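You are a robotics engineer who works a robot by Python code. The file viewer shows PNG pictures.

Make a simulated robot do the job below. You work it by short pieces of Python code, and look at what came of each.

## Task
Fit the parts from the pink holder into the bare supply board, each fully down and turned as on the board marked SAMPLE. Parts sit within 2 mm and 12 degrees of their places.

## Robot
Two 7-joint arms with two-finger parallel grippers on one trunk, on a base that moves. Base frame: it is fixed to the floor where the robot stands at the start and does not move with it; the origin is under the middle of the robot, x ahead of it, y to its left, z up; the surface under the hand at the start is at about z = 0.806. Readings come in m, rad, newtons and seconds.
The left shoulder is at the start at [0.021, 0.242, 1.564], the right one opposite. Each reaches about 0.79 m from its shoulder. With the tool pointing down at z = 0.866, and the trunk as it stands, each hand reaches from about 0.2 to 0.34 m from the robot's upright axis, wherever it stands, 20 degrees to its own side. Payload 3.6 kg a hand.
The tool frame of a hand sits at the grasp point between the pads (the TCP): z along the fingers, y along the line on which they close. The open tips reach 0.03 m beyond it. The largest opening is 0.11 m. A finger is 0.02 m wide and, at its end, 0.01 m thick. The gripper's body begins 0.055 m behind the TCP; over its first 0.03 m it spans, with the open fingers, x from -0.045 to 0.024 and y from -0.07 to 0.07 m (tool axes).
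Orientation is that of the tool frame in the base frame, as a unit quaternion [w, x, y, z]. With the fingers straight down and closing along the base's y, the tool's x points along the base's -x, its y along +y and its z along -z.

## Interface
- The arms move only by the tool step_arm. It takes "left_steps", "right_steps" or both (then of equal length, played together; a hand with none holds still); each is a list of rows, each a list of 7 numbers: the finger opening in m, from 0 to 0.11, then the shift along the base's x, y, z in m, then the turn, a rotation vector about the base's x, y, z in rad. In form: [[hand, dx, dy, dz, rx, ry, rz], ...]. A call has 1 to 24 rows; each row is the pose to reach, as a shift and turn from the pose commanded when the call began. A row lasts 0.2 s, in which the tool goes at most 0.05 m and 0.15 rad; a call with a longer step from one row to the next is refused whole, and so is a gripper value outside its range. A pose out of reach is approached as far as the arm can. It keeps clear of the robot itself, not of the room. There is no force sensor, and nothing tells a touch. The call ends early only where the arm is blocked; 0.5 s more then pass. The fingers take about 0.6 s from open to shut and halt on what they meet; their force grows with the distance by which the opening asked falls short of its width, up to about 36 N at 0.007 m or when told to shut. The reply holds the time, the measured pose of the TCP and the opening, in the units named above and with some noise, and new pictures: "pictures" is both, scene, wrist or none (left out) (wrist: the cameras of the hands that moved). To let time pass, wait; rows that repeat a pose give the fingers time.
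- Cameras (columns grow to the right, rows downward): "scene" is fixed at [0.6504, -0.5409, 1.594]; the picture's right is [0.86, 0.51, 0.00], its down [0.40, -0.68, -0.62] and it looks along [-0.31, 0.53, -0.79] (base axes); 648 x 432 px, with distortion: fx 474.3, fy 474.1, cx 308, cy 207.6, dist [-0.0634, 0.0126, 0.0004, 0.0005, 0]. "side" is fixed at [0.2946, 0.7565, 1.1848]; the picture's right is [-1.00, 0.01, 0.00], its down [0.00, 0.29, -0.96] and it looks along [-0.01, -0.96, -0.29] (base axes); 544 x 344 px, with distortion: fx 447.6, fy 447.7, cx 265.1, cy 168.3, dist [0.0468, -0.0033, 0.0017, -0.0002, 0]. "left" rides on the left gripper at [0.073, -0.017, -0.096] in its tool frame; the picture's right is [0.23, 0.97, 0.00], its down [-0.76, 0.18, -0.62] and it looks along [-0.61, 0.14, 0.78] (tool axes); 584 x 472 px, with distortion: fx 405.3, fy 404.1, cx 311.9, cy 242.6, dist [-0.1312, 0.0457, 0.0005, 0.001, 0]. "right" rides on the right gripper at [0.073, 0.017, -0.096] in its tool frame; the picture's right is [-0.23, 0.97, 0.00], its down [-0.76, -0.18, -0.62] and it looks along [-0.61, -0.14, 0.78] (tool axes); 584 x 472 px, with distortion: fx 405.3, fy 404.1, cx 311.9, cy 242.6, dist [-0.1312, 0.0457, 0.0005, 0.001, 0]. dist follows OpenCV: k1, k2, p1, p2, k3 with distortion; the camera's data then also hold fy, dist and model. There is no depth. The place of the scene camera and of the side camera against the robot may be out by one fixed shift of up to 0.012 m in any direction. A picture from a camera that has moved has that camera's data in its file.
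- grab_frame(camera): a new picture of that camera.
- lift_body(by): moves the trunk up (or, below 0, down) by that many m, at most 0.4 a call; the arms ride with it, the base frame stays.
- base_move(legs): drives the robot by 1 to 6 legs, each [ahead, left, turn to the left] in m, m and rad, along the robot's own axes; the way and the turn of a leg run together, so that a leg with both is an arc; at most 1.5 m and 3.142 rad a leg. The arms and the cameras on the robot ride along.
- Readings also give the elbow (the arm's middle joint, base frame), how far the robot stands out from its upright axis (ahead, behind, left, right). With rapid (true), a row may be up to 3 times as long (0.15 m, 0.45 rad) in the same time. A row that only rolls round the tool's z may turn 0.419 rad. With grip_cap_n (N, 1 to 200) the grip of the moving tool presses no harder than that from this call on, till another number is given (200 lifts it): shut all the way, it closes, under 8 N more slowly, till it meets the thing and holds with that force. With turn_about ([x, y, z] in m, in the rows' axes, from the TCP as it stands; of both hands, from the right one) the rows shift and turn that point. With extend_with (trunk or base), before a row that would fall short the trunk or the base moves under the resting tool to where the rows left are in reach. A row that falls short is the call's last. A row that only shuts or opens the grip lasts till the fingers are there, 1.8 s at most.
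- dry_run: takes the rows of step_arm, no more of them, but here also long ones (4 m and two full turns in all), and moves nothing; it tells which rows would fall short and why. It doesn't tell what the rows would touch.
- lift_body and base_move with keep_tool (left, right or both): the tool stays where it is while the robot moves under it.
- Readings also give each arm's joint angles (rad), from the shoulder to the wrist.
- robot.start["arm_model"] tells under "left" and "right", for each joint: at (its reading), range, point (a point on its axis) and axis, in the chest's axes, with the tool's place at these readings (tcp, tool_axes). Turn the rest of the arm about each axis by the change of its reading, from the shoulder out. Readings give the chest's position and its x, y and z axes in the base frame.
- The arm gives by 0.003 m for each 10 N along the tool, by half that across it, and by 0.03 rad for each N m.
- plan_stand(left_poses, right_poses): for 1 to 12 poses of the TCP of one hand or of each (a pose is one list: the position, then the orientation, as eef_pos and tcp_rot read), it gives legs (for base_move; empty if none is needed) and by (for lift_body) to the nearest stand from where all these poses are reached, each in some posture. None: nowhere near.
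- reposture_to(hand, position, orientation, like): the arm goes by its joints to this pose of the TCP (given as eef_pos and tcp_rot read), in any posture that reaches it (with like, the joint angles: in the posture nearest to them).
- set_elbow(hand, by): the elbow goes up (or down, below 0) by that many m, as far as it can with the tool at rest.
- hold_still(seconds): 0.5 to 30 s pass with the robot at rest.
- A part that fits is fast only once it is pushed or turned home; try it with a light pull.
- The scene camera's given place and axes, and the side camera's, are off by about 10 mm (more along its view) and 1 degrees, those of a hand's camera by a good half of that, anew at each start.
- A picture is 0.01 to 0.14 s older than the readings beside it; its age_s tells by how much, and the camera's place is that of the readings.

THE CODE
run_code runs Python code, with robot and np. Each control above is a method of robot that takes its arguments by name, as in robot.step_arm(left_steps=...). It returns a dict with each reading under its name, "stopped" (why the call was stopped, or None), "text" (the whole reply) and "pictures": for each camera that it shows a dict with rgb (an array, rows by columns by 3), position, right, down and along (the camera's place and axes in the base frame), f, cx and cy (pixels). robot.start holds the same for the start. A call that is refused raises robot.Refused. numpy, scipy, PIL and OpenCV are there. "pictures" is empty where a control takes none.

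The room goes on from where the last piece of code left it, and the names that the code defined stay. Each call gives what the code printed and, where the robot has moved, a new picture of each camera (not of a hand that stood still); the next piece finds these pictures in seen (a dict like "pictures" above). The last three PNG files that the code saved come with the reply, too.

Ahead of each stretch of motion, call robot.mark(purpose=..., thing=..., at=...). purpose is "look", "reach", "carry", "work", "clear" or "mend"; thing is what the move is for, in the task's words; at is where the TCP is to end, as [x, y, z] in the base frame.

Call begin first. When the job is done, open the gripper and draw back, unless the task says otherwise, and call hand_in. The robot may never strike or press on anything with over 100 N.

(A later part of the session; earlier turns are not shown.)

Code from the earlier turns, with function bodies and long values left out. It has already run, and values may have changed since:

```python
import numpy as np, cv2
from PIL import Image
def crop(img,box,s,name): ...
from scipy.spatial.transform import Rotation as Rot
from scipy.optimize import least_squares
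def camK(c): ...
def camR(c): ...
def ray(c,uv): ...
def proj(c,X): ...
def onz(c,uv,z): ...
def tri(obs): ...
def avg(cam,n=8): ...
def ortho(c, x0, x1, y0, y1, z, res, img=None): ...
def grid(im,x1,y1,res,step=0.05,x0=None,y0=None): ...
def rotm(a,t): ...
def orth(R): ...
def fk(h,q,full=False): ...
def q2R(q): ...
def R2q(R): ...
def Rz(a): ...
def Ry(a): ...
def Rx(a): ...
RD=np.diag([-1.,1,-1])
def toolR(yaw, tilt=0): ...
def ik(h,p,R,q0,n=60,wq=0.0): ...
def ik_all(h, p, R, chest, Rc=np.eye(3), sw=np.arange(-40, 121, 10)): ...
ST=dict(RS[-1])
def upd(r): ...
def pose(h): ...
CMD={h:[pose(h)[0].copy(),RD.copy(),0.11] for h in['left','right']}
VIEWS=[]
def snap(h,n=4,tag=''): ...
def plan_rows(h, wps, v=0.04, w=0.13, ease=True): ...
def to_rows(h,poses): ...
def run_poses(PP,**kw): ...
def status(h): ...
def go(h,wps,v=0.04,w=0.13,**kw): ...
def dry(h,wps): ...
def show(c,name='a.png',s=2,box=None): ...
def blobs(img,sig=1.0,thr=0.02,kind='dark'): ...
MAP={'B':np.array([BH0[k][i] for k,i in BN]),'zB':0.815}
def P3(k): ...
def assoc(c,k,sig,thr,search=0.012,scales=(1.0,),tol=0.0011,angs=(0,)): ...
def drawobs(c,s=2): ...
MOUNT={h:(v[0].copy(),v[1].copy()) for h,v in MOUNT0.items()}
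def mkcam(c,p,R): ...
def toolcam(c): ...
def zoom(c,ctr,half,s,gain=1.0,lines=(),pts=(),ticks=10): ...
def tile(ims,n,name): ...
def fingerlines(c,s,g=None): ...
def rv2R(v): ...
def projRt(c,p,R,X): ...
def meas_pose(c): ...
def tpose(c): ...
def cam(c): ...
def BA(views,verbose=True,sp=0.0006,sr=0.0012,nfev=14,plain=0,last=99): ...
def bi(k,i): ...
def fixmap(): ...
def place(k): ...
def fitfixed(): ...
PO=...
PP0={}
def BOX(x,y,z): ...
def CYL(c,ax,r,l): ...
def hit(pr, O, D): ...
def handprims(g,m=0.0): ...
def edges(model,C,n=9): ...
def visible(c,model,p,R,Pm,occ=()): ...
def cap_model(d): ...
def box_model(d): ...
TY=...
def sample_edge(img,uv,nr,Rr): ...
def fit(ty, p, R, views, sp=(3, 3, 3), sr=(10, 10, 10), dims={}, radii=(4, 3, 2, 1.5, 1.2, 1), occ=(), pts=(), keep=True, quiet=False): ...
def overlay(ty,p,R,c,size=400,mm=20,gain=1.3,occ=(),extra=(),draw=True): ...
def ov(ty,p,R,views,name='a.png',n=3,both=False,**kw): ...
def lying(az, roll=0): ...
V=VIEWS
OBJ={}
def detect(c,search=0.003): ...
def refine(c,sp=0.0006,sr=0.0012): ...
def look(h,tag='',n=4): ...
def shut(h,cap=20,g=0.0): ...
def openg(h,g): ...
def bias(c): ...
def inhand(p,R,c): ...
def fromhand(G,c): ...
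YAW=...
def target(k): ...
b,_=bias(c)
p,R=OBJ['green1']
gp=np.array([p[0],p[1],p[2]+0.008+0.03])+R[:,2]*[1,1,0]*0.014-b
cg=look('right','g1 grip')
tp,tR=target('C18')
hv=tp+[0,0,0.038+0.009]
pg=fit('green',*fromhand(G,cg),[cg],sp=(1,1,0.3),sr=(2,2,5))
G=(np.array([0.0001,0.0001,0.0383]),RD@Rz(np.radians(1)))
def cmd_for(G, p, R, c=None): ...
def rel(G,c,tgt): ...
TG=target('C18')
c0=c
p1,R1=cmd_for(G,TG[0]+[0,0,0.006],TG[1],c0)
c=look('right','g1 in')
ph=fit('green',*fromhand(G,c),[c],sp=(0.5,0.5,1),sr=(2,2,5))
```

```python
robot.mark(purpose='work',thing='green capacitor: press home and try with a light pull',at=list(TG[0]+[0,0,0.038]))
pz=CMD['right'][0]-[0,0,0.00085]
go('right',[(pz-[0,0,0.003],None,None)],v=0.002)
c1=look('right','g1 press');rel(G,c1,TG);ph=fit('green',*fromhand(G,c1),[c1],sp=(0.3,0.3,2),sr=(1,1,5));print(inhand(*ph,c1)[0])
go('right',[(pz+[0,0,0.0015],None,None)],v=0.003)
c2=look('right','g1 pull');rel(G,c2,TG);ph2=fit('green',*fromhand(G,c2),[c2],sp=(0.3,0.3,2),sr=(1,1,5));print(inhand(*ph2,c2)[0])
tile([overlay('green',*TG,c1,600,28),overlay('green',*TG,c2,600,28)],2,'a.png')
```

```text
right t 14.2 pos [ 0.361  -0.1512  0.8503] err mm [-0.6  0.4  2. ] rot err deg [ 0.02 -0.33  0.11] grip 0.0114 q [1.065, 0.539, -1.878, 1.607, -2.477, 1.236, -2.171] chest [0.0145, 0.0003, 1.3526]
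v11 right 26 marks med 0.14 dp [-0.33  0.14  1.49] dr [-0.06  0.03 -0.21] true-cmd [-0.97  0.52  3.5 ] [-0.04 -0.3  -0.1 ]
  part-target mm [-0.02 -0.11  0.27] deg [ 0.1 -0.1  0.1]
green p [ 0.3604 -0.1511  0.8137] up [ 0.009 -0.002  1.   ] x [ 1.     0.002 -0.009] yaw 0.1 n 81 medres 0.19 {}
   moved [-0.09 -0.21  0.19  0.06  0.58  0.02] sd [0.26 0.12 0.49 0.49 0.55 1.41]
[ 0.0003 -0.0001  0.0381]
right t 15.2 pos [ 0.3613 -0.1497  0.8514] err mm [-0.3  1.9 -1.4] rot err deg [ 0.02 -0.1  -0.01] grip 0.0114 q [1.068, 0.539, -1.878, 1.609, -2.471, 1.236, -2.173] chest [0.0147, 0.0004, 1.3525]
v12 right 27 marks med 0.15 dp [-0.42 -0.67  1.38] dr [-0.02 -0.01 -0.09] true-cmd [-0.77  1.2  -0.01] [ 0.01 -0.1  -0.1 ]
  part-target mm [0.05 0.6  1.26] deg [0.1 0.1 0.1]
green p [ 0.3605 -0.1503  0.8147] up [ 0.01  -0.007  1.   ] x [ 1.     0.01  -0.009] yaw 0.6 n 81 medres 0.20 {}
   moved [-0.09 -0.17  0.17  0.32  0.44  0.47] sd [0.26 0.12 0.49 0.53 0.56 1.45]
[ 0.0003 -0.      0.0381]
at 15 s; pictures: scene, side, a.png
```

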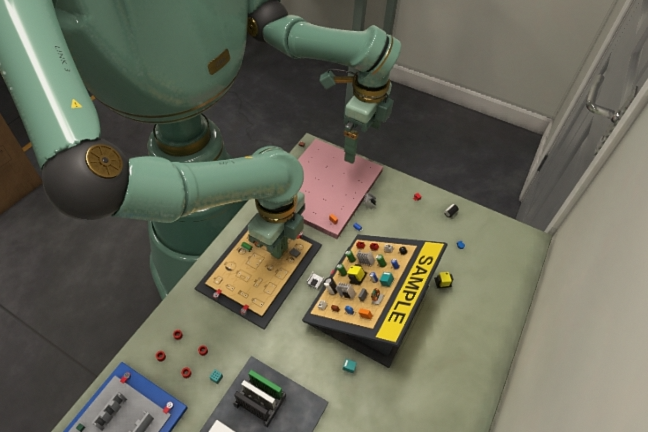

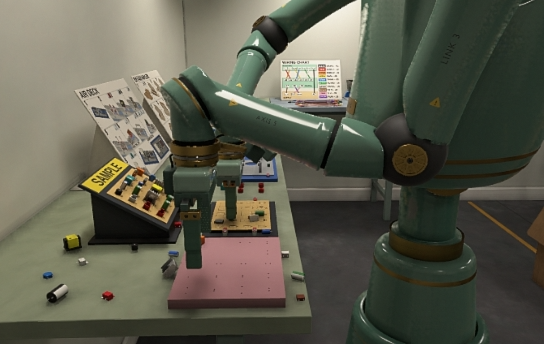

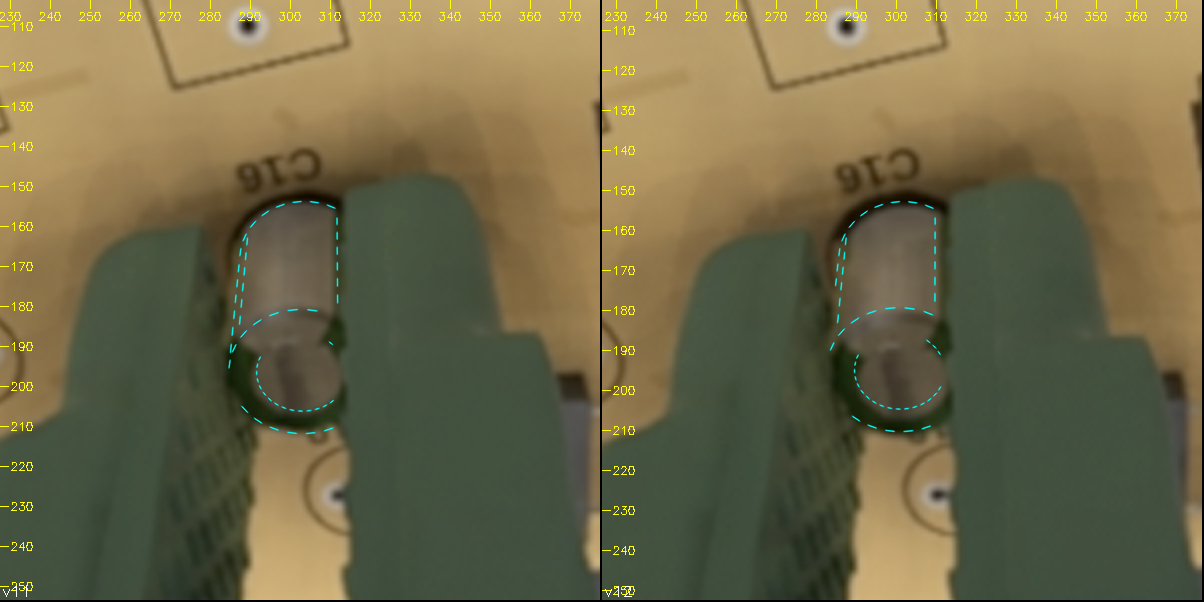

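```python
go('right',[(pz+[0,0,0.0055],None,None),(pz+[0,0,0.001],None,None),(pz-[0,0,0.0055],None,None)],v=0.004)
c1=look('right','g1 press2');rel(G,c1,TG);ph=fit('green',*fromhand(G,c1),[c1],sp=(0.3,0.3,2),sr=(1,1,5));print(inhand(*ph,c1)[0])
go('right',[(pz-[0,0,0.0003],None,None)],v=0.006,grip_cap_n=1.5)
go('right',[(pz+[0,0,0.003],None,None)],v=0.002)
c2=look('right','g1 pull2');rel(G,c2,TG)
tile([overlay('green',*TG,c1,600,28),overlay('green',*TG,c2,600,28)],2,'a.png')
```

```text
right t 16.5 pos [ 0.362  -0.1504  0.8519] err mm [0.4 1.2 6.1] rot err deg [ 0.02 -0.21 -0.01] grip 0.0114 q [1.045, 0.538, -1.854, 1.595, -2.485, 1.246, -2.19] chest [0.0129, -0.0011, 1.3535]
v13 right 27 marks med 0.16 dp [-1.   -0.09 -0.15] dr [-0.08 -0.03 -0.14] true-cmd [-0.65  1.08  5.96] [-0.06 -0.24 -0.15]
  part-target mm [0.26 0.44 0.23] deg [ 0.  -0.   0.1]
green p [ 0.3608 -0.1505  0.8136] up [ 0.01  -0.004  1.   ] x [ 1.    0.01 -0.01] yaw 0.6 n 81 medres 0.17 {}
   moved [-0.05 -0.18  0.19  0.17  0.62  0.51] sd [0.26 0.13 0.49 0.53 0.56 1.46]
[ 0.0003 -0.0001  0.0381]
right t 17.3 pos [ 0.3609 -0.1516  0.8512] err mm [-0.7 -0.   0.2] rot err deg [ 0.14 -0.21 -0.01] grip 0.0117 q [1.045, 0.543, -1.855, 1.602, -2.489, 1.244, -2.187] chest [0.015, 0.0008, 1.3536]
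right t 18.1 pos [ 0.3595 -0.151   0.8535] err mm [-2.1  0.6 -0.8] rot err deg [ 0.14 -0.21 -0.01] grip 0.0118 q [1.051, 0.546, -1.855, 1.611, -2.489, 1.25, -2.185] chest [0.015, 0.0006, 1.3536]
v14 right 27 marks med 0.16 dp [ 0.9  -0.18  0.8 ] dr [-0.07  0.01 -0.13] true-cmd [-1.25  0.4   0.01] [ 0.07 -0.2  -0.14]
  part-target mm [-0.36 -0.16  2.78] deg [0.2 0.  0.1]
at 18 s; pictures: scene, side, a.png
```

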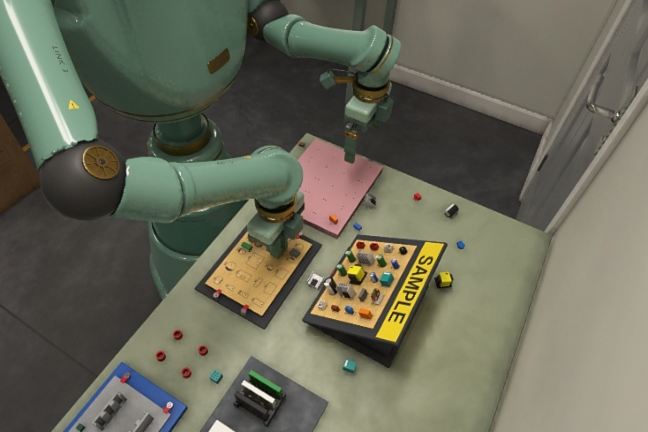

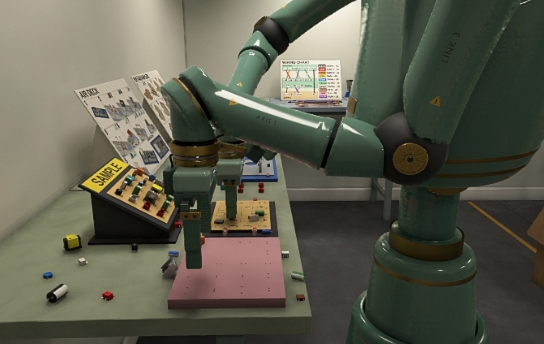

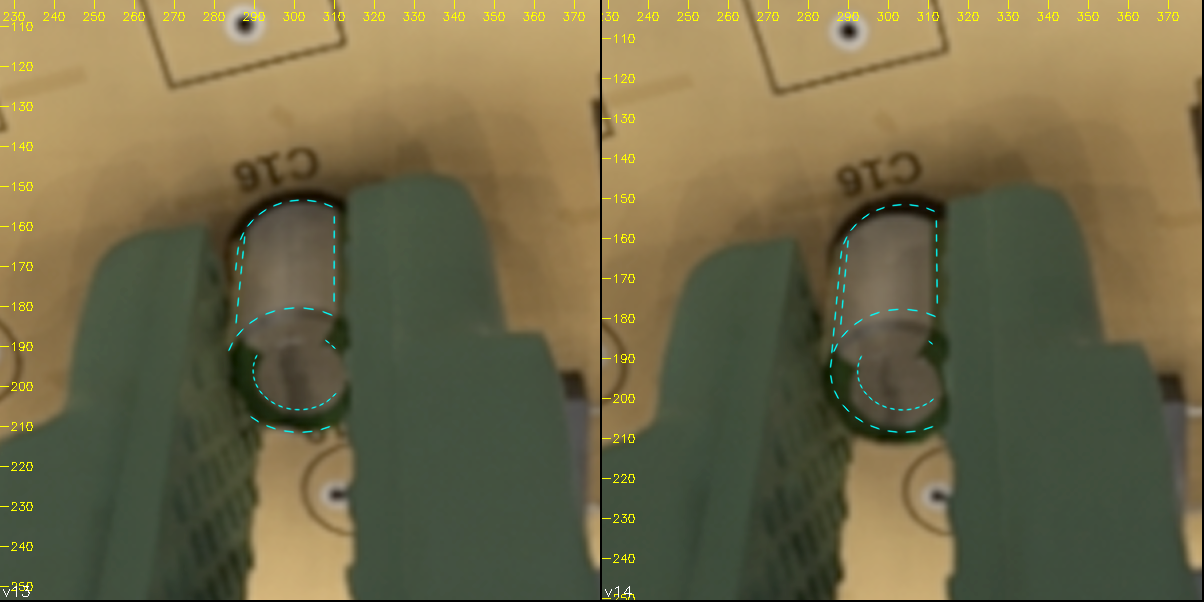

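```python
go('right',[(pz-[0,0,0.0025],None,None)],v=0.003,grip_cap_n=20)
c1=look('right','g1 press3');rel(G,c1,TG)
robot.mark(purpose='clear',thing='green capacitor, seated',at=list(pz+[0,0,0.035]))
go('right',[(pz-[0,0,0.0005],None,0.020),(None,None,0.020),(pz+[0,0,0.035],None,0.024)],v=0.02)
c=look('right','g1 done')
OBJ['green1']=fit('green',*TG,[c,snap('scene'),snap('side')],sp=(1,1,2),sr=(3,3,8));print(OBJ['green1'][0]-TG[0])
ov('green',*TG,[c,V[-2]],'a.png',both=True,size=300)
tile([zoom(V[12],(268,52),50,6,1.3),zoom(V[7],(448,76),42,7,1.3),zoom(V[7],(530,190),60,5,1.3),zoom(V[7],(203,28),42,7,1.3)],2,'b.png')
```

```text
right t 18.9 pos [ 0.3602 -0.1508  0.8499] err mm [-1.4  0.8  1.1] rot err deg [ 0.02 -0.21 -0.12] grip 0.0112 q [1.047, 0.541, -1.855, 1.599, -2.487, 1.244, -2.189] chest [0.0146, 0.0008, 1.3537]
v15 right 26 marks med 0.14 dp [ 0.82 -0.29  1.78] dr [-0.02 -0.   -0.05] true-cmd [-0.62  0.49  2.9 ] [ 0.   -0.21 -0.17]
  part-target mm [ 0.27 -0.11  0.16] deg [ 0.1 -0.   0. ]
right t 20.3 pos [ 0.3606 -0.1524  0.8859] err mm [-1.  -0.8 -0.4] rot err deg [ 0.02 -0.1  -0.01] grip 0.0245 q [1.122, 0.581, -1.859, 1.716, -2.475, 1.318, -2.176] chest [0.0151, 0.0006, 1.3536]
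v16 right 32 marks med 0.14 dp [0.38 1.24 1.36] dr [-0.07  0.02 -0.13] true-cmd [-0.67  0.42  0.97] [-0.05 -0.07 -0.14]
green p [ 0.3596 -0.1502  0.8129] up [ 0.091 -0.052  0.994] x [ 0.995  0.04  -0.089] yaw 2.3 n 365 medres 0.17 {}
   moved [-0.15  0.06 -0.42  3.07  5.18  2.19] sd [0.24 0.1  0.56 0.52 0.66 1.6 ]
[-0.0011  0.0006 -0.0004]
at 20 s; pictures: scene, right, side, a.png, b.png
```

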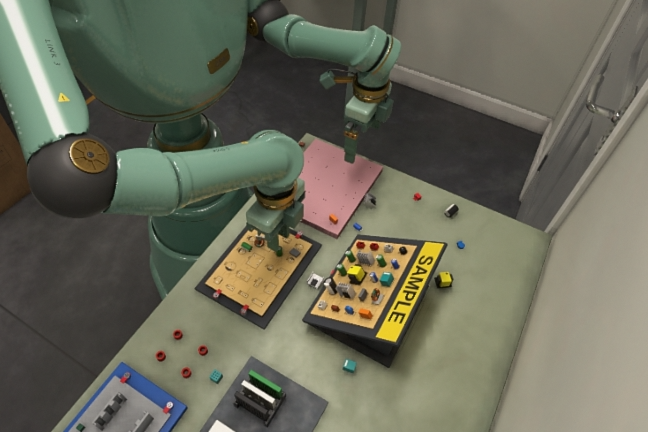

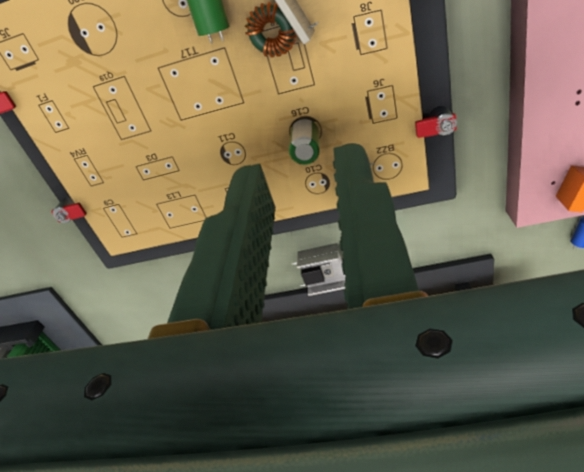

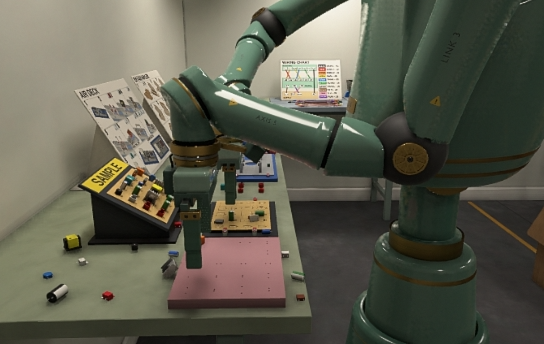

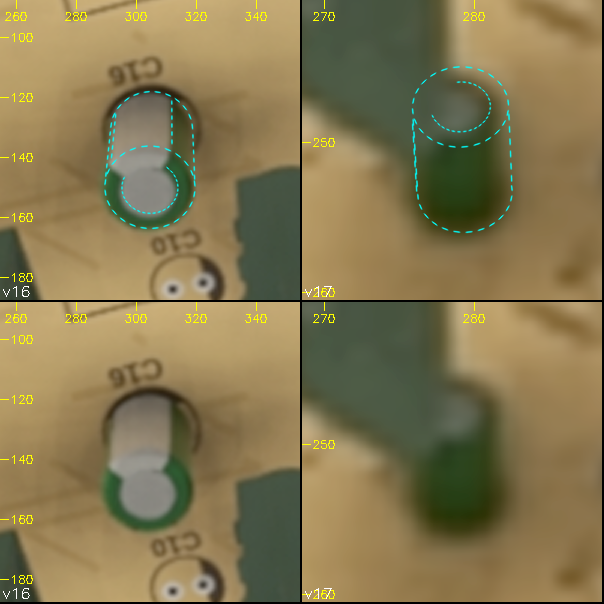

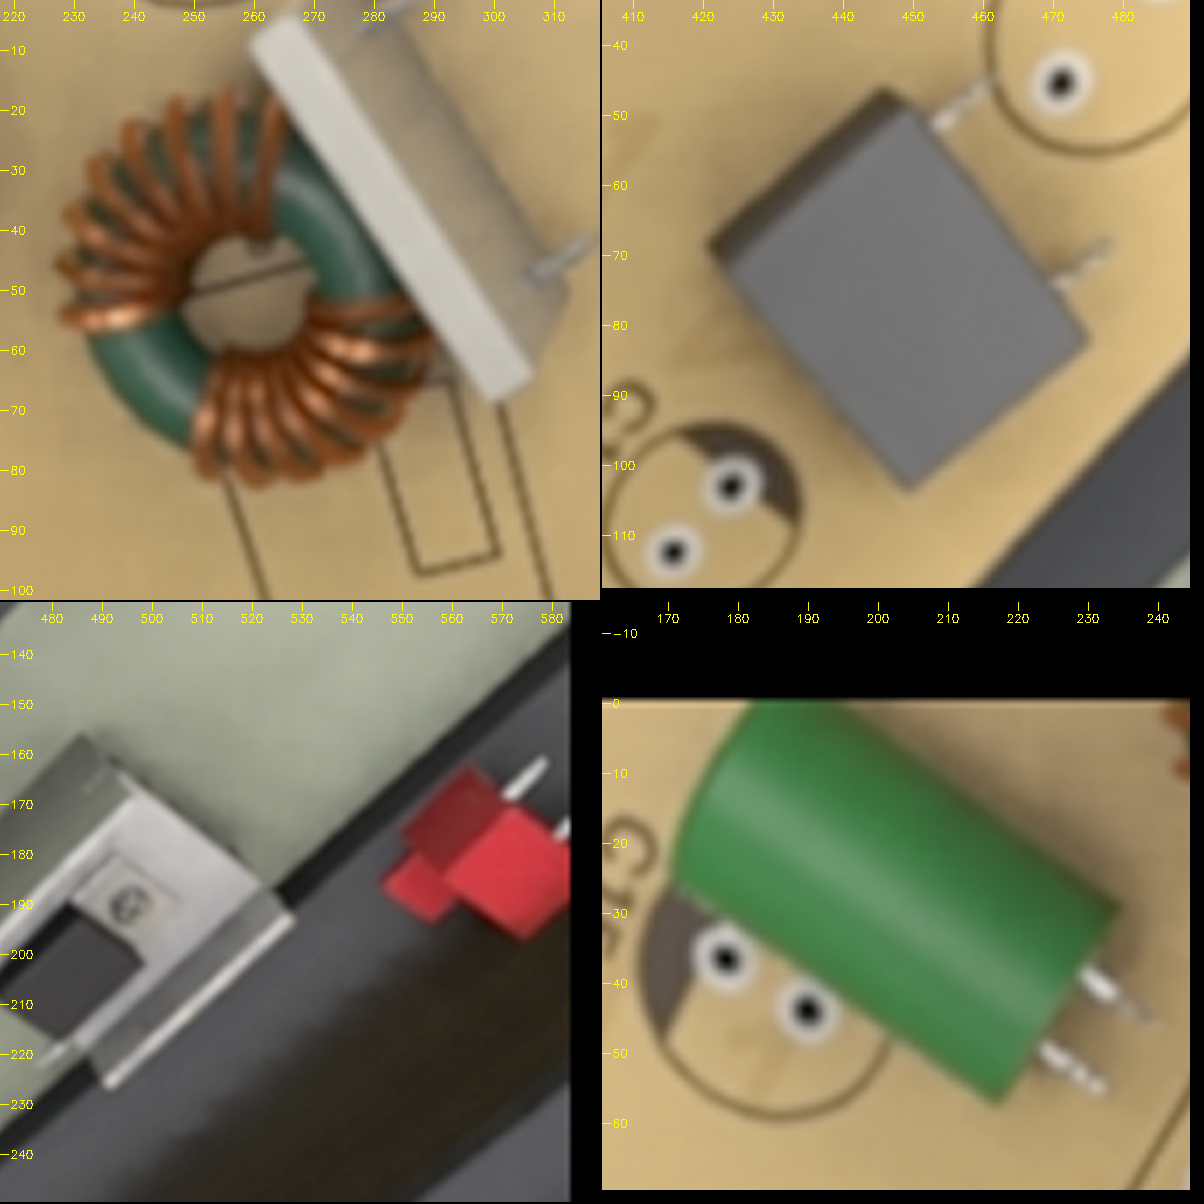

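```python
OBJ['green1']=TG
tc=toolcam(V[7])
for uv in [(342.5,146),(371,144),(378,165),(382,181),(398,181),(403,205),(411,225),(432,287)]:
    d=ray(tc,uv)[0];t=(0.01-tc['position'][0])/d[0];X=tc['position']+t*d;print(uv,np.round((X-[0,0.0151,0])*1e3,1))
def tor_model(d):
    return [BOX((-d['X']/2,d['X']/2),(-d['Y']/2,d['Y']/2),(0,d['B'])),CYL((0,0,d['H']-d['R']),0,d['R'],d['T'])]
def hs_model(d):
    X,Y,H,t=d['X']/2,d['Y']/2,d['H'],d['t']
    return [BOX((-X,-X+t),(-Y,Y),(0,H)),BOX((X-t,X),(-Y,Y),(0,H)),BOX((-X,X),(d['p']-1.5,d['p']),(0,H)),BOX((-5,5),(d['p'],d['p']+4.5),(d['q0'],d['q1']))]
def conn_model(d):
    X,Y=d['X']/2,d['Y']/2
    return [BOX((-X,X),(-Y,Y),(0,d['B'])),BOX((-d['W']/2,d['W']/2),(-Y,-Y+d['t']),(d['B'],d['H']))]
def trafo_model(d):
    return [BOX((-d['X']/2,d['X']/2),(-d['Y']/2,d['Y']/2),(0,d['B'])),BOX((-d['x']/2,d['x']/2),(-d['y']/2,d['y']/2),(d['B'],d['H'])),BOX((-d['cx']/2,d['cx']/2),(-d['cy']/2,d['cy']/2),(d['B'],d['ch']))]
def mov_model(d): return [CYL((0,0,d['H']-d['D']/2),1,d['D']/2,d['T'])]
def buzz_model(d): return [CYL((0,0,d['H']/2),2,d['D']/2,d['H'])]
TY.update({'toroid':dict(f=tor_model,d=dict(X=14,Y=20,B=3,H=22.5,R=10,T=4),leads=[(0,7),(0,-7)]),
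'hs':dict(f=hs_model,d=dict(X=23.5,Y=14,H=23,t=1.2,p=1,q0=0.5,q1=11),leads=[(9,0),(-9,0)]),
'conn':dict(f=conn_model,d=dict(X=12.5,Y=8.5,B=9,H=14,W=8,t=1.5),leads=[(4,0),(-4,0)]),
'trafo':dict(f=trafo_model,d=dict(X=21.5,Y=28,B=3,H=24,x=21,y=18,cx=12,cy=27,ch=22),leads=[(-8,9),(-8,-9),(8,5),(8,-5)]),
'mov':dict(f=mov_model,d=dict(D=15,H=15,T=6),leads=[(3.75,0),(-3.75,0)]),
'buzz':dict(f=buzz_model,d=dict(D=12,H=9.5),leads=[(0,3.8),(0,-3.8)])})
def at(ctr,R,ty): return np.array(ctr)-R[:,2]*TY[ty]['d']['H']/2e3,R
OBJ['bridge']=fit('bridge',*at(PP0['bridge']+[0.0005,0,0],lying(-100),'bridge'),[V[7],V[4],V[5],V[9],V[0],V[1]],dims=dict(X=1,Y=1,H=1),sr=(3,3,3))
OBJ['toroid']=fit('toroid',*at([0.3148,-0.1505,0.8198],lying(-73),'toroid'),[V[12],V[9],V[5],V[16],V[4],V[1]],dims=dict(X=1,Y=1,B=1,H=1,R=0.5),sr=(5,8,3))
OBJ['green2']=fit('green',*OBJ['green2'],[V[7],V[5],V[9],V[4],V[1]],sr=(2,2,10),dims=dict(D=0.3,H=0.3))
R_=lying(90,90);print(R_)
OBJ['hs1']=fit('hs',*at([0.4475,-0.1635,0.8075],R_,'hs'),[V[7],V[5],V[16],V[2],V[4],V[3],V[0],V[1]],dims=dict(X=1,Y=1,H=1.5,p=1.5,q1=1.5),sr=(3,3,3))
tile([overlay('bridge',*OBJ['bridge'],c,300,16) for c in(V[7],V[4],V[5],V[1])]+[overlay('toroid',*OBJ['toroid'],c,300,18) for c in(V[12],V[5],V[16],V[1])]+[overlay('hs',*OBJ['hs1'],c,300,22) for c in(V[7],V[5],V[2],V[1])],4,'a.png')
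tile([zoom(V[18],(205,170),100,3,1.3,ticks=0),zoom(V[17],(300,150),100,3,1.3,ticks=0)],2,'b.png')
```

```text
(342.5, 146) [10.   0.9 29.7]
(371, 144) [10.  10.2 26.8]
(378, 165) [10.  10.5 11.8]
(382, 181) [10.  10.3  2.3]
(398, 181) [10.  14.5  0.7]
(403, 205) [ 10.   13.7 -11.1]
(411, 225) [ 10.   14.  -19.8]
(432, 287) [ 10.   14.1 -40.4]
bridge p [ 0.3872 -0.1289  0.8161] up [-0.166 -0.986  0.023] x [-0.008  0.024  1.   ] yaw 108.2 n 398 medres 0.13 {'X': 5.47, 'Y': 17.53, 'H': 12.77}
   moved [ 0.06 -0.2  -0.13  0.45  1.3   0.69] sd [0.2  0.08 0.41 0.41 1.28 1.62 0.42 0.26 0.1 ]
toroid p [ 0.3112 -0.14    0.8192] up [ 0.333 -0.943  0.029] x [-0.034  0.018  0.999] yaw 151.7 n 677 medres 0.17 {'X': 13.48, 'Y': 18.78, 'B': 2.72, 'H': 21.51, 'R': 9.79}
   moved [ 0.16 -0.14 -0.31  2.48  1.6   1.52] sd [0.09 0.06 0.45 0.38 0.6  1.17 0.75 0.23 0.12 0.12 0.05]
green p [ 0.3103 -0.1735  0.8194] up [-0.999  0.034 -0.001] x [0.032 0.968 0.247] yaw 88.1 n 460 medres 0.16 {'D': 12.06, 'H': 19.73}
   moved [ 0.53 -0.12  0.29  1.61  0.43  1.37] sd [0.06 0.07 0.21 0.63 0.45 3.6  0.11 0.08]
[[ 1.  0.  0.]
 [-0. -0.  1.]
 [ 0. -1.  0.]]
hs p [ 0.4484 -0.1749  0.8068] up [-0.022  1.    -0.023] x [1.    0.022 0.01 ] yaw 1.3 n 1756 medres 0.15 {'X': 23.64, 'Y': 13.75, 'H': 23.94, 'p': -0.05, 'q1': 11.0}
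   moved [ 0.61  0.05 -1.   -1.3  -1.25 -0.59] sd [0.15 0.06 0.2  0.46 0.22 0.67 0.22 0.27 0.07 0.27 1.5 ]
at 20 s; pictures: a.png, b.png
```

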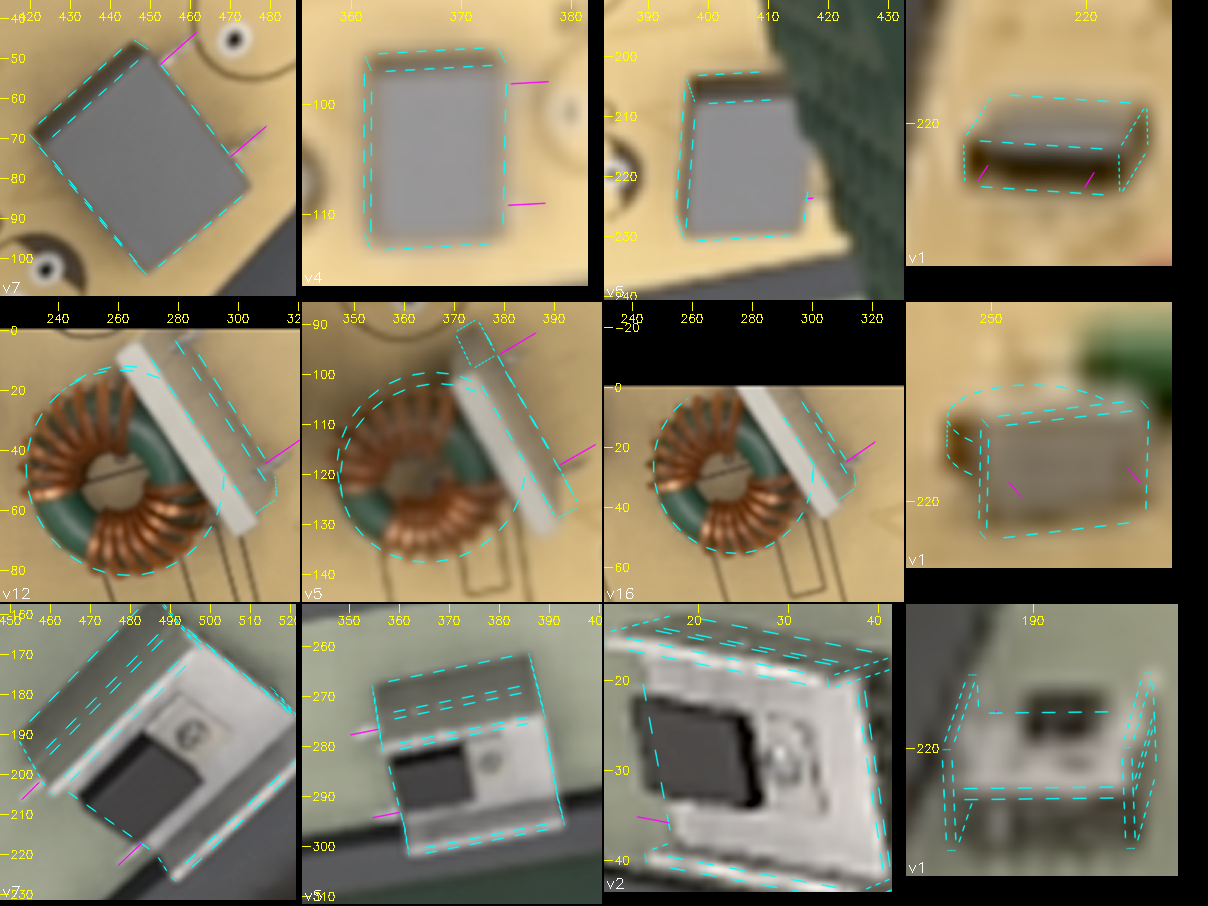

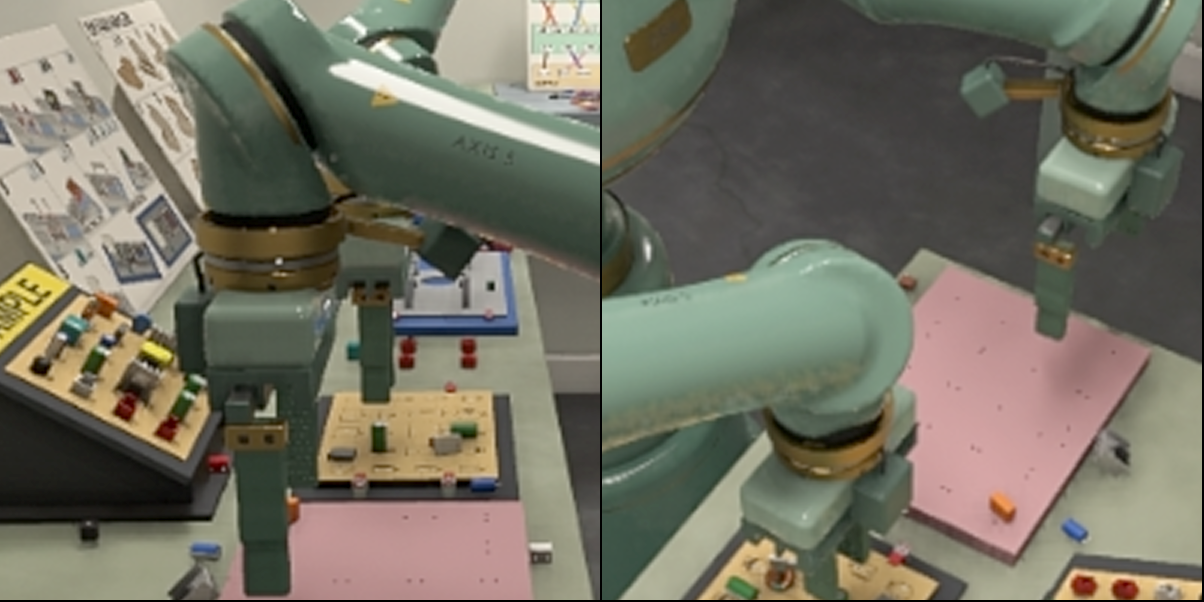

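```python
BA(VIEWS,last=0);fixmap();CX=fitfixed()
for k,v in {'pl_nr':{0:(302.3,320),3:(259.3,151),4:(280,205)},'pl_nl':{0:(357,234.8),3:(453,111.3),2:(128,85.5),1:(167,229)},'pl_fl':{0:(447,243),3:(479,281.5),1:(78.3,184.3)},'pl_fr':{0:(396,345),3:(293.3,312)},
 'bs_nr':{3:(271.7,128.3),4:(290.5,181),5:(280.5,309.5),1:(188.3,208.7)},'bs_nl':{3:(431,94.3),2:(128,64.7),1:(175.3,242),16:(492.5,255)},'tb_nl':{0:(306.3,132.5),1:(311,315.7)},
 'car_nr':{5:(99,81),4:(190.3,19),0:(194.7,288.3)},'car_fl':{4:(415.5,117.5),3:(406.5,53.5),0:(321.5,244.3),16:(455.5,198)},'clampL1':{5:(476.5,86),4:(401.5,20)},'clampL2':{9:(462,155),16:(448,124.5),4:(409,81),3:(397.5,8)},'clampR1':{5:(137,162),7:(128,237),4:(209.5,67)}}.items():
    X,e=tri([(cam(V[i]),np.array(uv)) for i,uv in v.items()]);print(k,X,np.abs(e).max())
print(onz(cam(V[1]),[(88.5,243.5),(93,237),(90,197)],0.803),onz(cam(V[0]),[(389,366),(551,236),(120,352)],0.802))
for k,v in PO.items():
    PP0[k]=tri([(cam(VIEWS[i]),np.array(uv)) for i,uv in v.items()])[0]
print(PP0)
```

```text
it 3 cost 188.3 n 1101
mount L [ -0.09 -14.06  -8.31] [ 0.53 -0.24 -0.85] sd [0.59 0.53 0.83]
mount R [-4.84  1.84  0.11] [-0.1   0.42 -0.11] sd [0.4  0.23 0.8 ]
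finger [-0.1921  0.5746  0.0181] z [0.8121 0.8146] [0.8928 0.9509] B0 [ 0.2927 -0.1161] H2 [0.4123 0.0064] xy sd [0.4042 0.2661]
38.98830075639863 104 [-0.0045 -0.0163 -0.0104  0.0108 -0.0172  0.0007  0.003  -0.0096 -0.0083 -0.0193 -0.0047  0.0024]
pl_nr [ 0.4754 -0.2551  0.8352] 0.4
pl_nl [ 0.4752 -0.0491  0.8355] 1.3
pl_fl [ 0.633  -0.0489  0.927 ] 0.6
pl_fr [ 0.6329 -0.2555  0.9257] 0.5
bs_nr [ 0.4655 -0.2409  0.8033] 1.1
bs_nl [ 0.4651 -0.0625  0.8021] 1.0
tb_nl [0.2261 0.1809 0.7984] 0.2
car_nr [ 0.2642 -0.2909  0.8012] 1.1
car_fl [ 0.4175 -0.0846  0.8033] 1.0
clampL1 [ 0.3108 -0.0904  0.8144] 0.1
clampL2 [ 0.3709 -0.0897  0.8146] 1.5
clampR1 [ 0.3111 -0.2849  0.8148] 1.0
[[ 0.6315 -0.0611  0.803 ]
 [ 0.6336 -0.0913  0.803 ]
 [ 0.7282 -0.3366  0.803 ]] [[ 0.6351 -0.2393  0.802 ]
 [ 0.8129  0.1782  0.802 ]
 [ 0.2328 -0.4541  0.802 ]]
{'trafo': array([ 0.655 , -0.043 ,  0.8161]), 'mov': array([0.6557, 0.0586, 0.803 ]), 'wconn1': array([0.6151, 0.0164, 0.8056]), 'bigcap': array([0.6096, 0.1261, 0.8089]), 'rconn2': array([0.5328, 0.1291, 0.8044]), 'buzz': array([ 0.5361, -0.0333,  0.8081]), 'relay': array([ 0.5776, -0.2771,  0.8122]), 'hs2': array([0.4525, 0.0593, 0.8117]), 'blue1': array([ 0.459 , -0.0099,  0.8045]), 'rconn1': array([ 0.4729, -0.1346,  0.8095]), 'hs1': array([ 0.448 , -0.1633,  0.8057]), 'orange': array([ 0.4129, -0.0303,  0.8226]), 'wconn2': array([ 0.2531, -0.0054,  0.8039]), 'green3': array([0.2367, 0.0784, 0.8048]), 'brown': array([0.2379, 0.138 , 0.8023]), 'green1': array([ 0.3576, -0.1917,  0.8247]), 'green2': array([ 0.3005, -0.1731,  0.8185]), 'blue2': array([ 0.2869, -0.0935,  0.8104]), 'toroid': array([ 0.3148, -0.1512,  0.818 ]), 'bridge': array([ 0.3862, -0.1351,  0.8158])}
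at 20 s; pictures: none, as the robot has not moved
```

```python
def peek(X,c,size=200,mm=16,gain=1.2):
    cc=cam(c);half=max(6,mm*1e-3/np.linalg.norm(X-cc['position'])*cc['f']);s=max(1,int(round(size/2/half)));half=size//(2*s)
    L=[(proj(cc,[X+[0.010,0,0],X+[0.014,0,0]]),(255,0,0)),(proj(cc,[X+[0,0.010,0],X+[0,0.014,0]]),(0,255,0))]
    im=zoom(cc,proj(cc,X)[0],half,s,gain,L,ticks=0);cv2.putText(im,'v%d'%c['i'],(2,im.shape[0]-4),0,0.45,(255,255,255),1);return im
ims=[]
for k,vs in [('trafo',(0,1)),('mov',(0,1,2)),('wconn1',(1,2)),('bigcap',(0,1,2)),('rconn2',(0,1,2)),('buzz',(1,2)),('relay',(0,4)),('hs2',(0,1,2,4)),('blue1',(1,2,6)),('wconn2',(0,1)),('green3',(0,1)),('brown',(0,1))]:
    for i in vs:
        im=peek(PP0[k],V[i],200,22 if k in('trafo','bigcap','hs2') else 16);cv2.putText(im,k,(2,12),0,0.45,(255,255,0),1);ims.append(im)
tile(ims,6,'a.png')
```

```text
at 20 s; pictures: a.png
```

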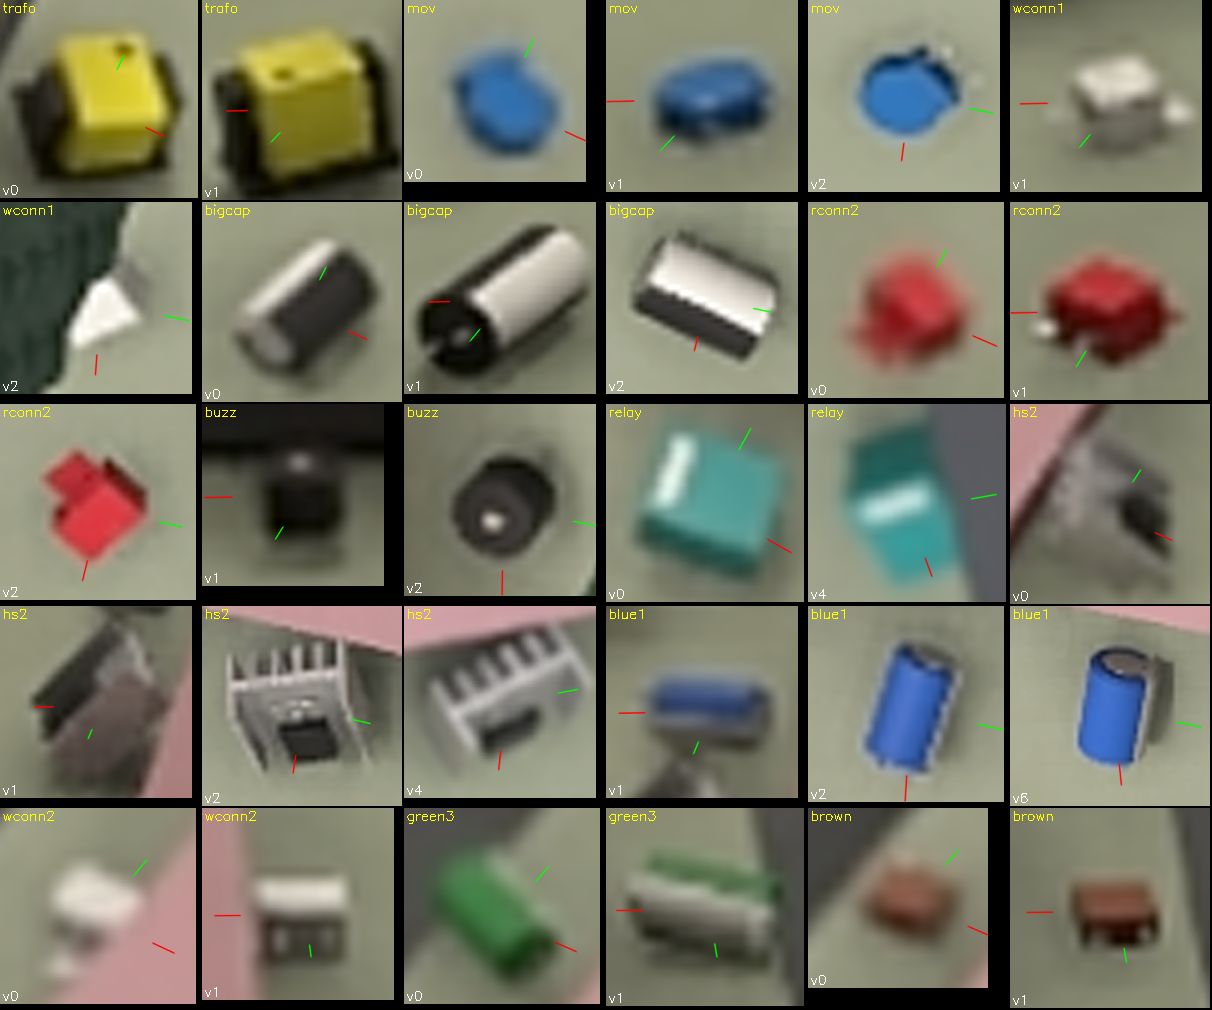

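```python
def sdf(pr,X):
    X=X-pr[1]
    if pr[0]=='box':
        q=np.abs(X)-pr[2];return np.linalg.norm(np.maximum(q,0),axis=1)+np.minimum(q.max(1),0)
    _,_,ax,r,l=pr;o=[i for i in range(3) if i!=ax];q=np.c_[np.linalg.norm(X[:,o],axis=1)-r,np.abs(X[:,ax])-l]
    return np.linalg.norm(np.maximum(q,0),axis=1)+np.minimum(q.max(1),0)
def surf(pr,d):
    if pr[0]=='box':
        g=[np.linspace(-h,h,int(np.ceil(2*h/d))+1) for h in pr[2]];Q=np.stack(np.meshgrid(*g),-1).reshape(-1,3)
        return Q[(np.abs(Q)>pr[2]-1e-9).any(1)]+pr[1]
    _,c,ax,r,l=pr;th=np.linspace(0,2*np.pi,int(2*np.pi*r/d)+8);E=np.eye(3);ring=r*(np.cos(th)[:,None]*E[(ax+1)%3]+np.sin(th)[:,None]*E[(ax+2)%3])
    return np.concatenate([c+ring+z*E[ax] for z in np.linspace(-l,l,int(2*l/d)+2)])
_F=np.r_[surf(BOX((-10,10),(0,10),(2,30)),0.0015),surf(BOX((-10,10),(0,14.5),(-42,2)),0.003),surf(BOX((-13,13),(0,16),(-55,-42)),0.005)]
def _body(h):
    t,R=MOUNT[h];cc=surf(BOX((-15,15),(-15,15),(-26,3)),0.006)@R.T+t
    return np.r_[surf(BOX((-24,24),(-70,70),(-105,-55)),0.006),surf(BOX((-45,-24),(-25,25),(-105,-55)),0.005),surf(CYL((0,0,-122),2,38,36),0.008),surf(CYL((0,0,-185),2,50,90),0.012),cc]
_B={h:_body(h) for h in MOUNT}
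def handpts(h,g):
    a=_F+[0,g/2,0];return np.r_[a,a*[1,-1,1]],_B[h]
ZT=0.7995
def env():
    zt=ZT*1e3;zb=MAP['zB']*1e3;I=np.eye(3);o=np.zeros(3)
    E={'table':([BOX((227,900),(-1000,181),(zt-30,zt))],o,I),'carrier':([BOX((264,418),(-291,-84.5),(zt,zt+4.5))],o,I),'board':([BOX((277.5,404.3),(-276.3,-99.3),(zt,zb))],o,I),
    'clamps':([BOX((x-4.5,x+4.5),y,(zt,zb+4.5)) for x in(310.8,371) for y in((-103,-85),(-290,-273))],o,I),'holder':([BOX((263,436.2),(-56.5,160.5),(zt,MAP['zH']*1e3))],o,I),
    'standbase':([BOX((465,636),(-241,-62),(zt,zt+4.5)),BOX((484,625),(-238,-64),(zt,833)),BOX((560,625),(-238,-64),(zt,880))],o,I),
    'stand':([BOX((0,183),(-103.5,103.5),(-7,0)),BOX((8,132),(-85,85),(0,24)),BOX((8,35),(-45,-20),(0,32))],np.array([0.4753,-0.152,0.8353]),Ry(np.radians(-30))),
    'other':([BOX((425,580),(-700,-342),(zt,zt+6)),BOX((435,510),(-425,-358),(zt,zt+55)),BOX((283,360),(-432,-365),(zt,zt+14)),BOX((382,406),(-412,-388),(zt,zt+16)),BOX((240,430),(-700,-475),(zt,zt+45))],o,I)}
    for k,(p,R) in OBJ.items():
        T=TY[KIND[k]];E[k]=([pr for pr in T['f'](T['d']) if pr[0] in('box','cyl')],p,R)
    return E
KIND={'green1':'green','green2':'green','green3':'green','blue1':'blue','blue2':'blue','bigcap':'big','orange':'orange','bridge':'bridge','brown':'brown','relay':'relay','toroid':'toroid','hs1':'hs','hs2':'hs','rconn1':'conn','rconn2':'conn','wconn1':'conn','wconn2':'conn','trafo':'trafo','mov':'mov','buzz':'buzz'}
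def clear(h,p,R,g,skip=(),n=3,held=None):
    F,B=handpts(h,g);sets=[('f',F@R.T+p),('b',B@R.T+p)];out=[]
    if held:
        k,G=held;T=TY[KIND[k]];Q=np.concatenate([surf(pr,0.002) for pr in T['f'](T['d']) if pr[0] in('box','cyl')]);sets.append(('part',(Q@G[1].T+G[0])@R.T+p));skip=tuple(skip)+(k,)
    for k,(prs,po,Ro) in env().items():
        if k in skip:continue
        for nm,X in sets:
            if k in OBJ and np.linalg.norm(X[::20]-po,axis=1).min()>0.06:continue
            Xl=(X-po)@Ro;out.append((round(float(min(sdf(pr,Xl).min() for pr in prs))*1e3,1),nm+':'+k))
    return sorted(out)[:n]
def setv(k,ctr,R): OBJ[k]=at(ctr,R,KIND[k])
dz=np.array([0,0,MAP['zB']-0.8132]);OBJ['green1']=target('C18')
OBJ['bridge']=fit('bridge',OBJ['bridge'][0]+dz,lying(-99.5),[V[7],V[4],V[5],V[9],V[0],V[1]],sr=(.5,.5,.5),quiet=True)
OBJ['toroid']=fit('toroid',OBJ['toroid'][0]+dz,lying(-71.5),[V[12],V[9],V[5],V[16],V[4],V[1]],sr=(2,2,1),dims=dict(Y=1,X=.5))
OBJ['green2']=fit('green',OBJ['green2'][0]+dz,OBJ['green2'][1],[V[7],V[5],V[9],V[4],V[1]],sr=(1,1,10))
OBJ['hs1']=fit('hs',OBJ['hs1'][0]+dz,lying(91.3,90),[V[7],V[5],V[16],V[2],V[4],V[3],V[0],V[1]],sr=(1,1,1))
setv('blue2',PP0['blue2']+[0,0,-0.001],lying(0,-90));setv('blue1',PP0['blue1'],lying(165,90));setv('orange',PP0['orange']+[0,0,0.001],Rz(np.radians(-15)));setv('rconn1',PP0['rconn1'],lying(-90,90))
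setv('trafo',PP0['trafo'],Rz(np.radians(-50)));setv('mov',PP0['mov'],lying(-45,90));setv('wconn1',PP0['wconn1'],lying(-135,90));setv('bigcap',PP0['bigcap'],lying(-110,150));setv('rconn2',PP0['rconn2'],lying(-135,90))
setv('buzz',PP0['buzz'],np.eye(3));setv('relay',PP0['relay'],Rz(np.radians(90)));setv('hs2',PP0['hs2'],Ry(np.radians(-45))@Rz(np.radians(-90)));setv('wconn2',PP0['wconn2'],lying(-90,90));setv('green3',PP0['green3'],lying(150,90));setv('brown',PP0['brown'],lying(-90,90))
def slant(k,th,up=True,uB=1.0,gap=0.8,zs=None,pR=None):
    # grip of a lying part, tool leaning th deg toward the part's top; zs: height of the surface under the fingers
    p,R=pR or OBJ[k];u=R[:,2].copy();w=np.cross(u,[0,0,1.]);w/=np.linalg.norm(w);v=np.cross(w,u);t=np.radians(th)
    z=-(np.sin(t)*u+np.cos(t)*v);x=(-np.cos(t)*u+np.sin(t)*v)*(1 if up else -1);tR=np.c_[x,np.cross(z,x),z]
    uA=uB*1e-3+0.02*np.cos(t);A=p+uA*u;A=A+v*(zs+gap*1e-3-A[2])/v[2];tip=A+0.01*(-np.cos(t)*u+np.sin(t)*v)
    tp=tip-0.03*z;return tp,tR,(tR.T@(p-tp),tR.T@R)
def desc(R):
    z=R[:,2];return 'lean az %.0f tilt %.0f cam az %.0f'%(np.degrees(np.arctan2(-z[1],-z[0])),np.degrees(np.arccos(-z[2])),np.degrees(np.arctan2(R[1,0],R[0,0])))
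def iks(h,p,R):
    o=ik_all(h,p,R,np.array(ST['chest position']),np.array(ST['chest axes']).T);return {s:[int(x[0]) for x in o if x[1]==s and x[3]>0.08] for s in(1,-1)}
def rngs(d): return {s:((min(v),max(v)) if v else None) for s,v in d.items()}
for k,W,pl in[('green2',0.012,['C15']),('toroid',0.020,['L13']),('bridge',0.0176,['D3'])]:
  for th in(35,45,55):
    for up in(True,False):
        tp,tR,G=slant(k,th,up,zs=MAP['zB'])
        print(k,th,up,desc(tR),clear('right',tp,tR,W+0.005,skip=(k,'board'),n=2),rngs(iks('right',tp,tR)))
```

```text
toroid p [ 0.311  -0.1401  0.8186] up [ 0.332 -0.943  0.025] x [-0.012  0.022  1.   ] yaw 119.5 n 681 medres 0.18 {'Y': 18.71, 'X': 13.34}
   moved [-0.02 -0.    0.81  0.88  1.42  0.27] sd [0.06 0.04 0.3  0.36 0.38 0.74 0.2  0.44]
green p [ 0.3103 -0.1736  0.8184] up [-0.999  0.033  0.004] x [0.033 0.968 0.25 ] yaw 88.0 n 459 medres 0.14 {}
   moved [-0.08 -0.15  0.09  0.27  0.03 -0.14] sd [0.05 0.07 0.19 0.55 0.41 3.3 ]
hs p [ 0.4487 -0.175   0.8053] up [-0.028  1.    -0.008] x [1.    0.028 0.008] yaw 1.6 n 1748 medres 0.15 {}
   moved [ 0.27 -0.08 -0.42 -0.47 -0.29 -0.48] sd [0.14 0.04 0.18 0.41 0.19 0.4 ]
green2 35 True lean az 178 tilt 35 cam az -2 [(0.7, 'f:toroid'), (8.9, 'f:carrier')] {1: (-30, 110), -1: (-30, 110)}
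green2 35 False lean az 178 tilt 35 cam az 178 [(0.7, 'f:toroid'), (8.9, 'f:carrier')] {1: (0, 110), -1: (-30, 110)}
green2 45 True lean az 178 tilt 45 cam az -2 [(1.5, 'f:toroid'), (8.9, 'f:carrier')] {1: (-30, 100), -1: (-30, 100)}
green2 45 False lean az 178 tilt 45 cam az 178 [(1.5, 'f:toroid'), (8.9, 'f:carrier')] {1: (-20, 100), -1: (-40, 100)}
green2 55 True lean az 178 tilt 55 cam az -2 [(1.6, 'f:toroid'), (8.9, 'f:carrier')] {1: (-40, 100), -1: (-40, 100)}
green2 55 False lean az 178 tilt 55 cam az 178 [(1.6, 'f:toroid'), (8.9, 'f:carrier')] {1: (-30, 100), -1: (-40, 90)}
toroid 35 True lean az -71 tilt 34 cam az 109 [(-1.2, 'f:green2'), (8.9, 'f:carrier')] {1: (-10, 120), -1: (-20, 120)}
toroid 35 False lean az -71 tilt 34 cam az -71 [(-1.2, 'f:green2'), (8.9, 'f:carrier')] {1: (-20, 120), -1: (-20, 120)}
toroid 45 True lean az -71 tilt 44 cam az 109 [(-1.4, 'f:green2'), (8.9, 'f:carrier')] {1: (30, 120), -1: (-30, 120)}
toroid 45 False lean az -71 tilt 44 cam az -71 [(-1.4, 'f:green2'), (8.9, 'f:carrier')] {1: (-30, 120), -1: (-30, 120)}
toroid 55 True lean az -71 tilt 54 cam az 109 [(-1.9, 'f:green2'), (8.9, 'f:carrier')] {1: (-40, 120), -1: (-40, 100)}
toroid 55 False lean az -71 tilt 54 cam az -71 [(-1.9, 'f:green2'), (8.9, 'f:carrier')] {1: (-40, 120), -1: (-40, 100)}
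bridge 35 True lean az -99 tilt 35 cam az 81 [(-4.8, 'f:green1'), (8.9, 'f:carrier')] {1: (-30, 120), -1: (-30, 120)}
bridge 35 False lean az -99 tilt 35 cam az -99 [(-4.8, 'f:green1'), (8.9, 'f:carrier')] {1: (-30, 120), -1: (-30, 120)}
bridge 45 True lean az -99 tilt 45 cam az 81 [(-4.7, 'f:green1'), (8.9, 'f:carrier')] {1: (10, 120), -1: (-30, 110)}
bridge 45 False lean az -99 tilt 45 cam az -99 [(-4.7, 'f:green1'), (8.9, 'f:carrier')] {1: (10, 120), -1: (-30, 110)}
bridge 55 True lean az -99 tilt 55 cam az 81 [(-4.8, 'f:green1'), (8.9, 'f:carrier')] {1: (0, 120), -1: (-40, 90)}
bridge 55 False lean az -99 tilt 55 cam az -99 [(-4.8, 'f:green1'), (8.9, 'f:carrier')] {1: (0, 120), -1: (-40, 90)}
at 20 s; pictures: none, as the robot has not moved
```

```python
def pathclear(h,wps,skip=(),held=None,start=None):
    sv=CMD[h]
    if start is not None:CMD[h]=list(start)
    ps=plan_rows(h,wps,0.01,0.1,False);CMD[h]=sv;worst={}
    for i,(p,R,g) in enumerate(ps):
        for d,k in clear(h,p,R,g,skip,4,held):
            if k not in worst or d<worst[k][0]:worst[k]=(d,'%d/%d'%(i+1,len(ps)))
    return sorted((v[0],k,v[1]) for k,v in worst.items())[:4]
k='green2';tp,tR,G=slant(k,45,False,uB=2.0,zs=MAP['zB']);TG=target('C15');ip,iR=cmd_for(G,*TG)
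print(desc(tR),tp,desc(iR),ip)
print(clear('right',tp,tR,0.018,skip=(k,'board')),clear('right',ip,iR,0.018,skip=(k,)),rngs(iks('right',ip,iR)))
pre=tp-0.022*tR[:,2]+[0,0,0.008]
print(pathclear('right',[(pre,tR,0.018),(tp,tR,0.018)],skip=('board',)))
print(pathclear('right',[(tp+[0,0,0.02],tR,0.012),(ip+[0,0,0.025],iR,0.012),(ip+[0,0,0.008],iR,0.012)],held=(k,G),start=(tp+[0,0,0.005],tR,0.012)))
dry('right',[(pre,tR,0.018),(tp,tR,0.018),(tp+[0,0,0.02],tR,0.012),(ip+[0,0,0.025],iR,0.012),(ip,iR,0.012)])
sv=OBJ[k];OBJ[k]=TG
for th in(35,40,45,50):
    a,b_,G2=slant('toroid',th,True,zs=MAP['zB']);print(th,clear('right',a,b_,0.024,skip=('toroid','board')))
OBJ[k]=sv
```

```text
lean az 178 tilt 45 cam az 178 [ 0.2801 -0.1726  0.8412] lean az -76 tilt 45 cam az 104 [ 0.3016 -0.2051  0.8424]
[(2.1, 'f:toroid'), (8.9, 'f:carrier'), (13.4, 'f:table')] [(2.0, 'f:board'), (10.1, 'f:carrier'), (14.2, 'f:toroid')] {1: (-30, 120), -1: (-30, 120)}
[(2.1, 'f:toroid', '14/14'), (3.0, 'f:green2', '14/14'), (8.9, 'f:carrier', '14/14'), (13.4, 'f:table', '14/14')]
[(8.0, 'part:board', '24/24'), (10.0, 'f:board', '24/24'), (10.5, 'part:toroid', '1/24'), (11.4, 'f:toroid', '1/24')]
right hand would fall short: row 2, 3, 4, 5, 6, 7, 8, 9 (row 2: joint 3, 5 at its end (1 is at the shoulder); short by 0.032 m and 0.227 rad; another posture of the arm reaches the last pose; with extend_with the robot looks for a place from which the rows are in reach)
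35 [(2.3, 'f:green2'), (8.9, 'f:carrier'), (12.7, 'f:green1')]
40 [(1.5, 'f:green2'), (8.9, 'f:carrier'), (12.4, 'f:green1')]
45 [(0.9, 'f:green2'), (8.9, 'f:carrier'), (12.2, 'f:green1')]
50 [(-0.4, 'f:green2'), (8.9, 'f:carrier'), (12.0, 'f:green1')]
at 20 s; pictures: scene, side
```

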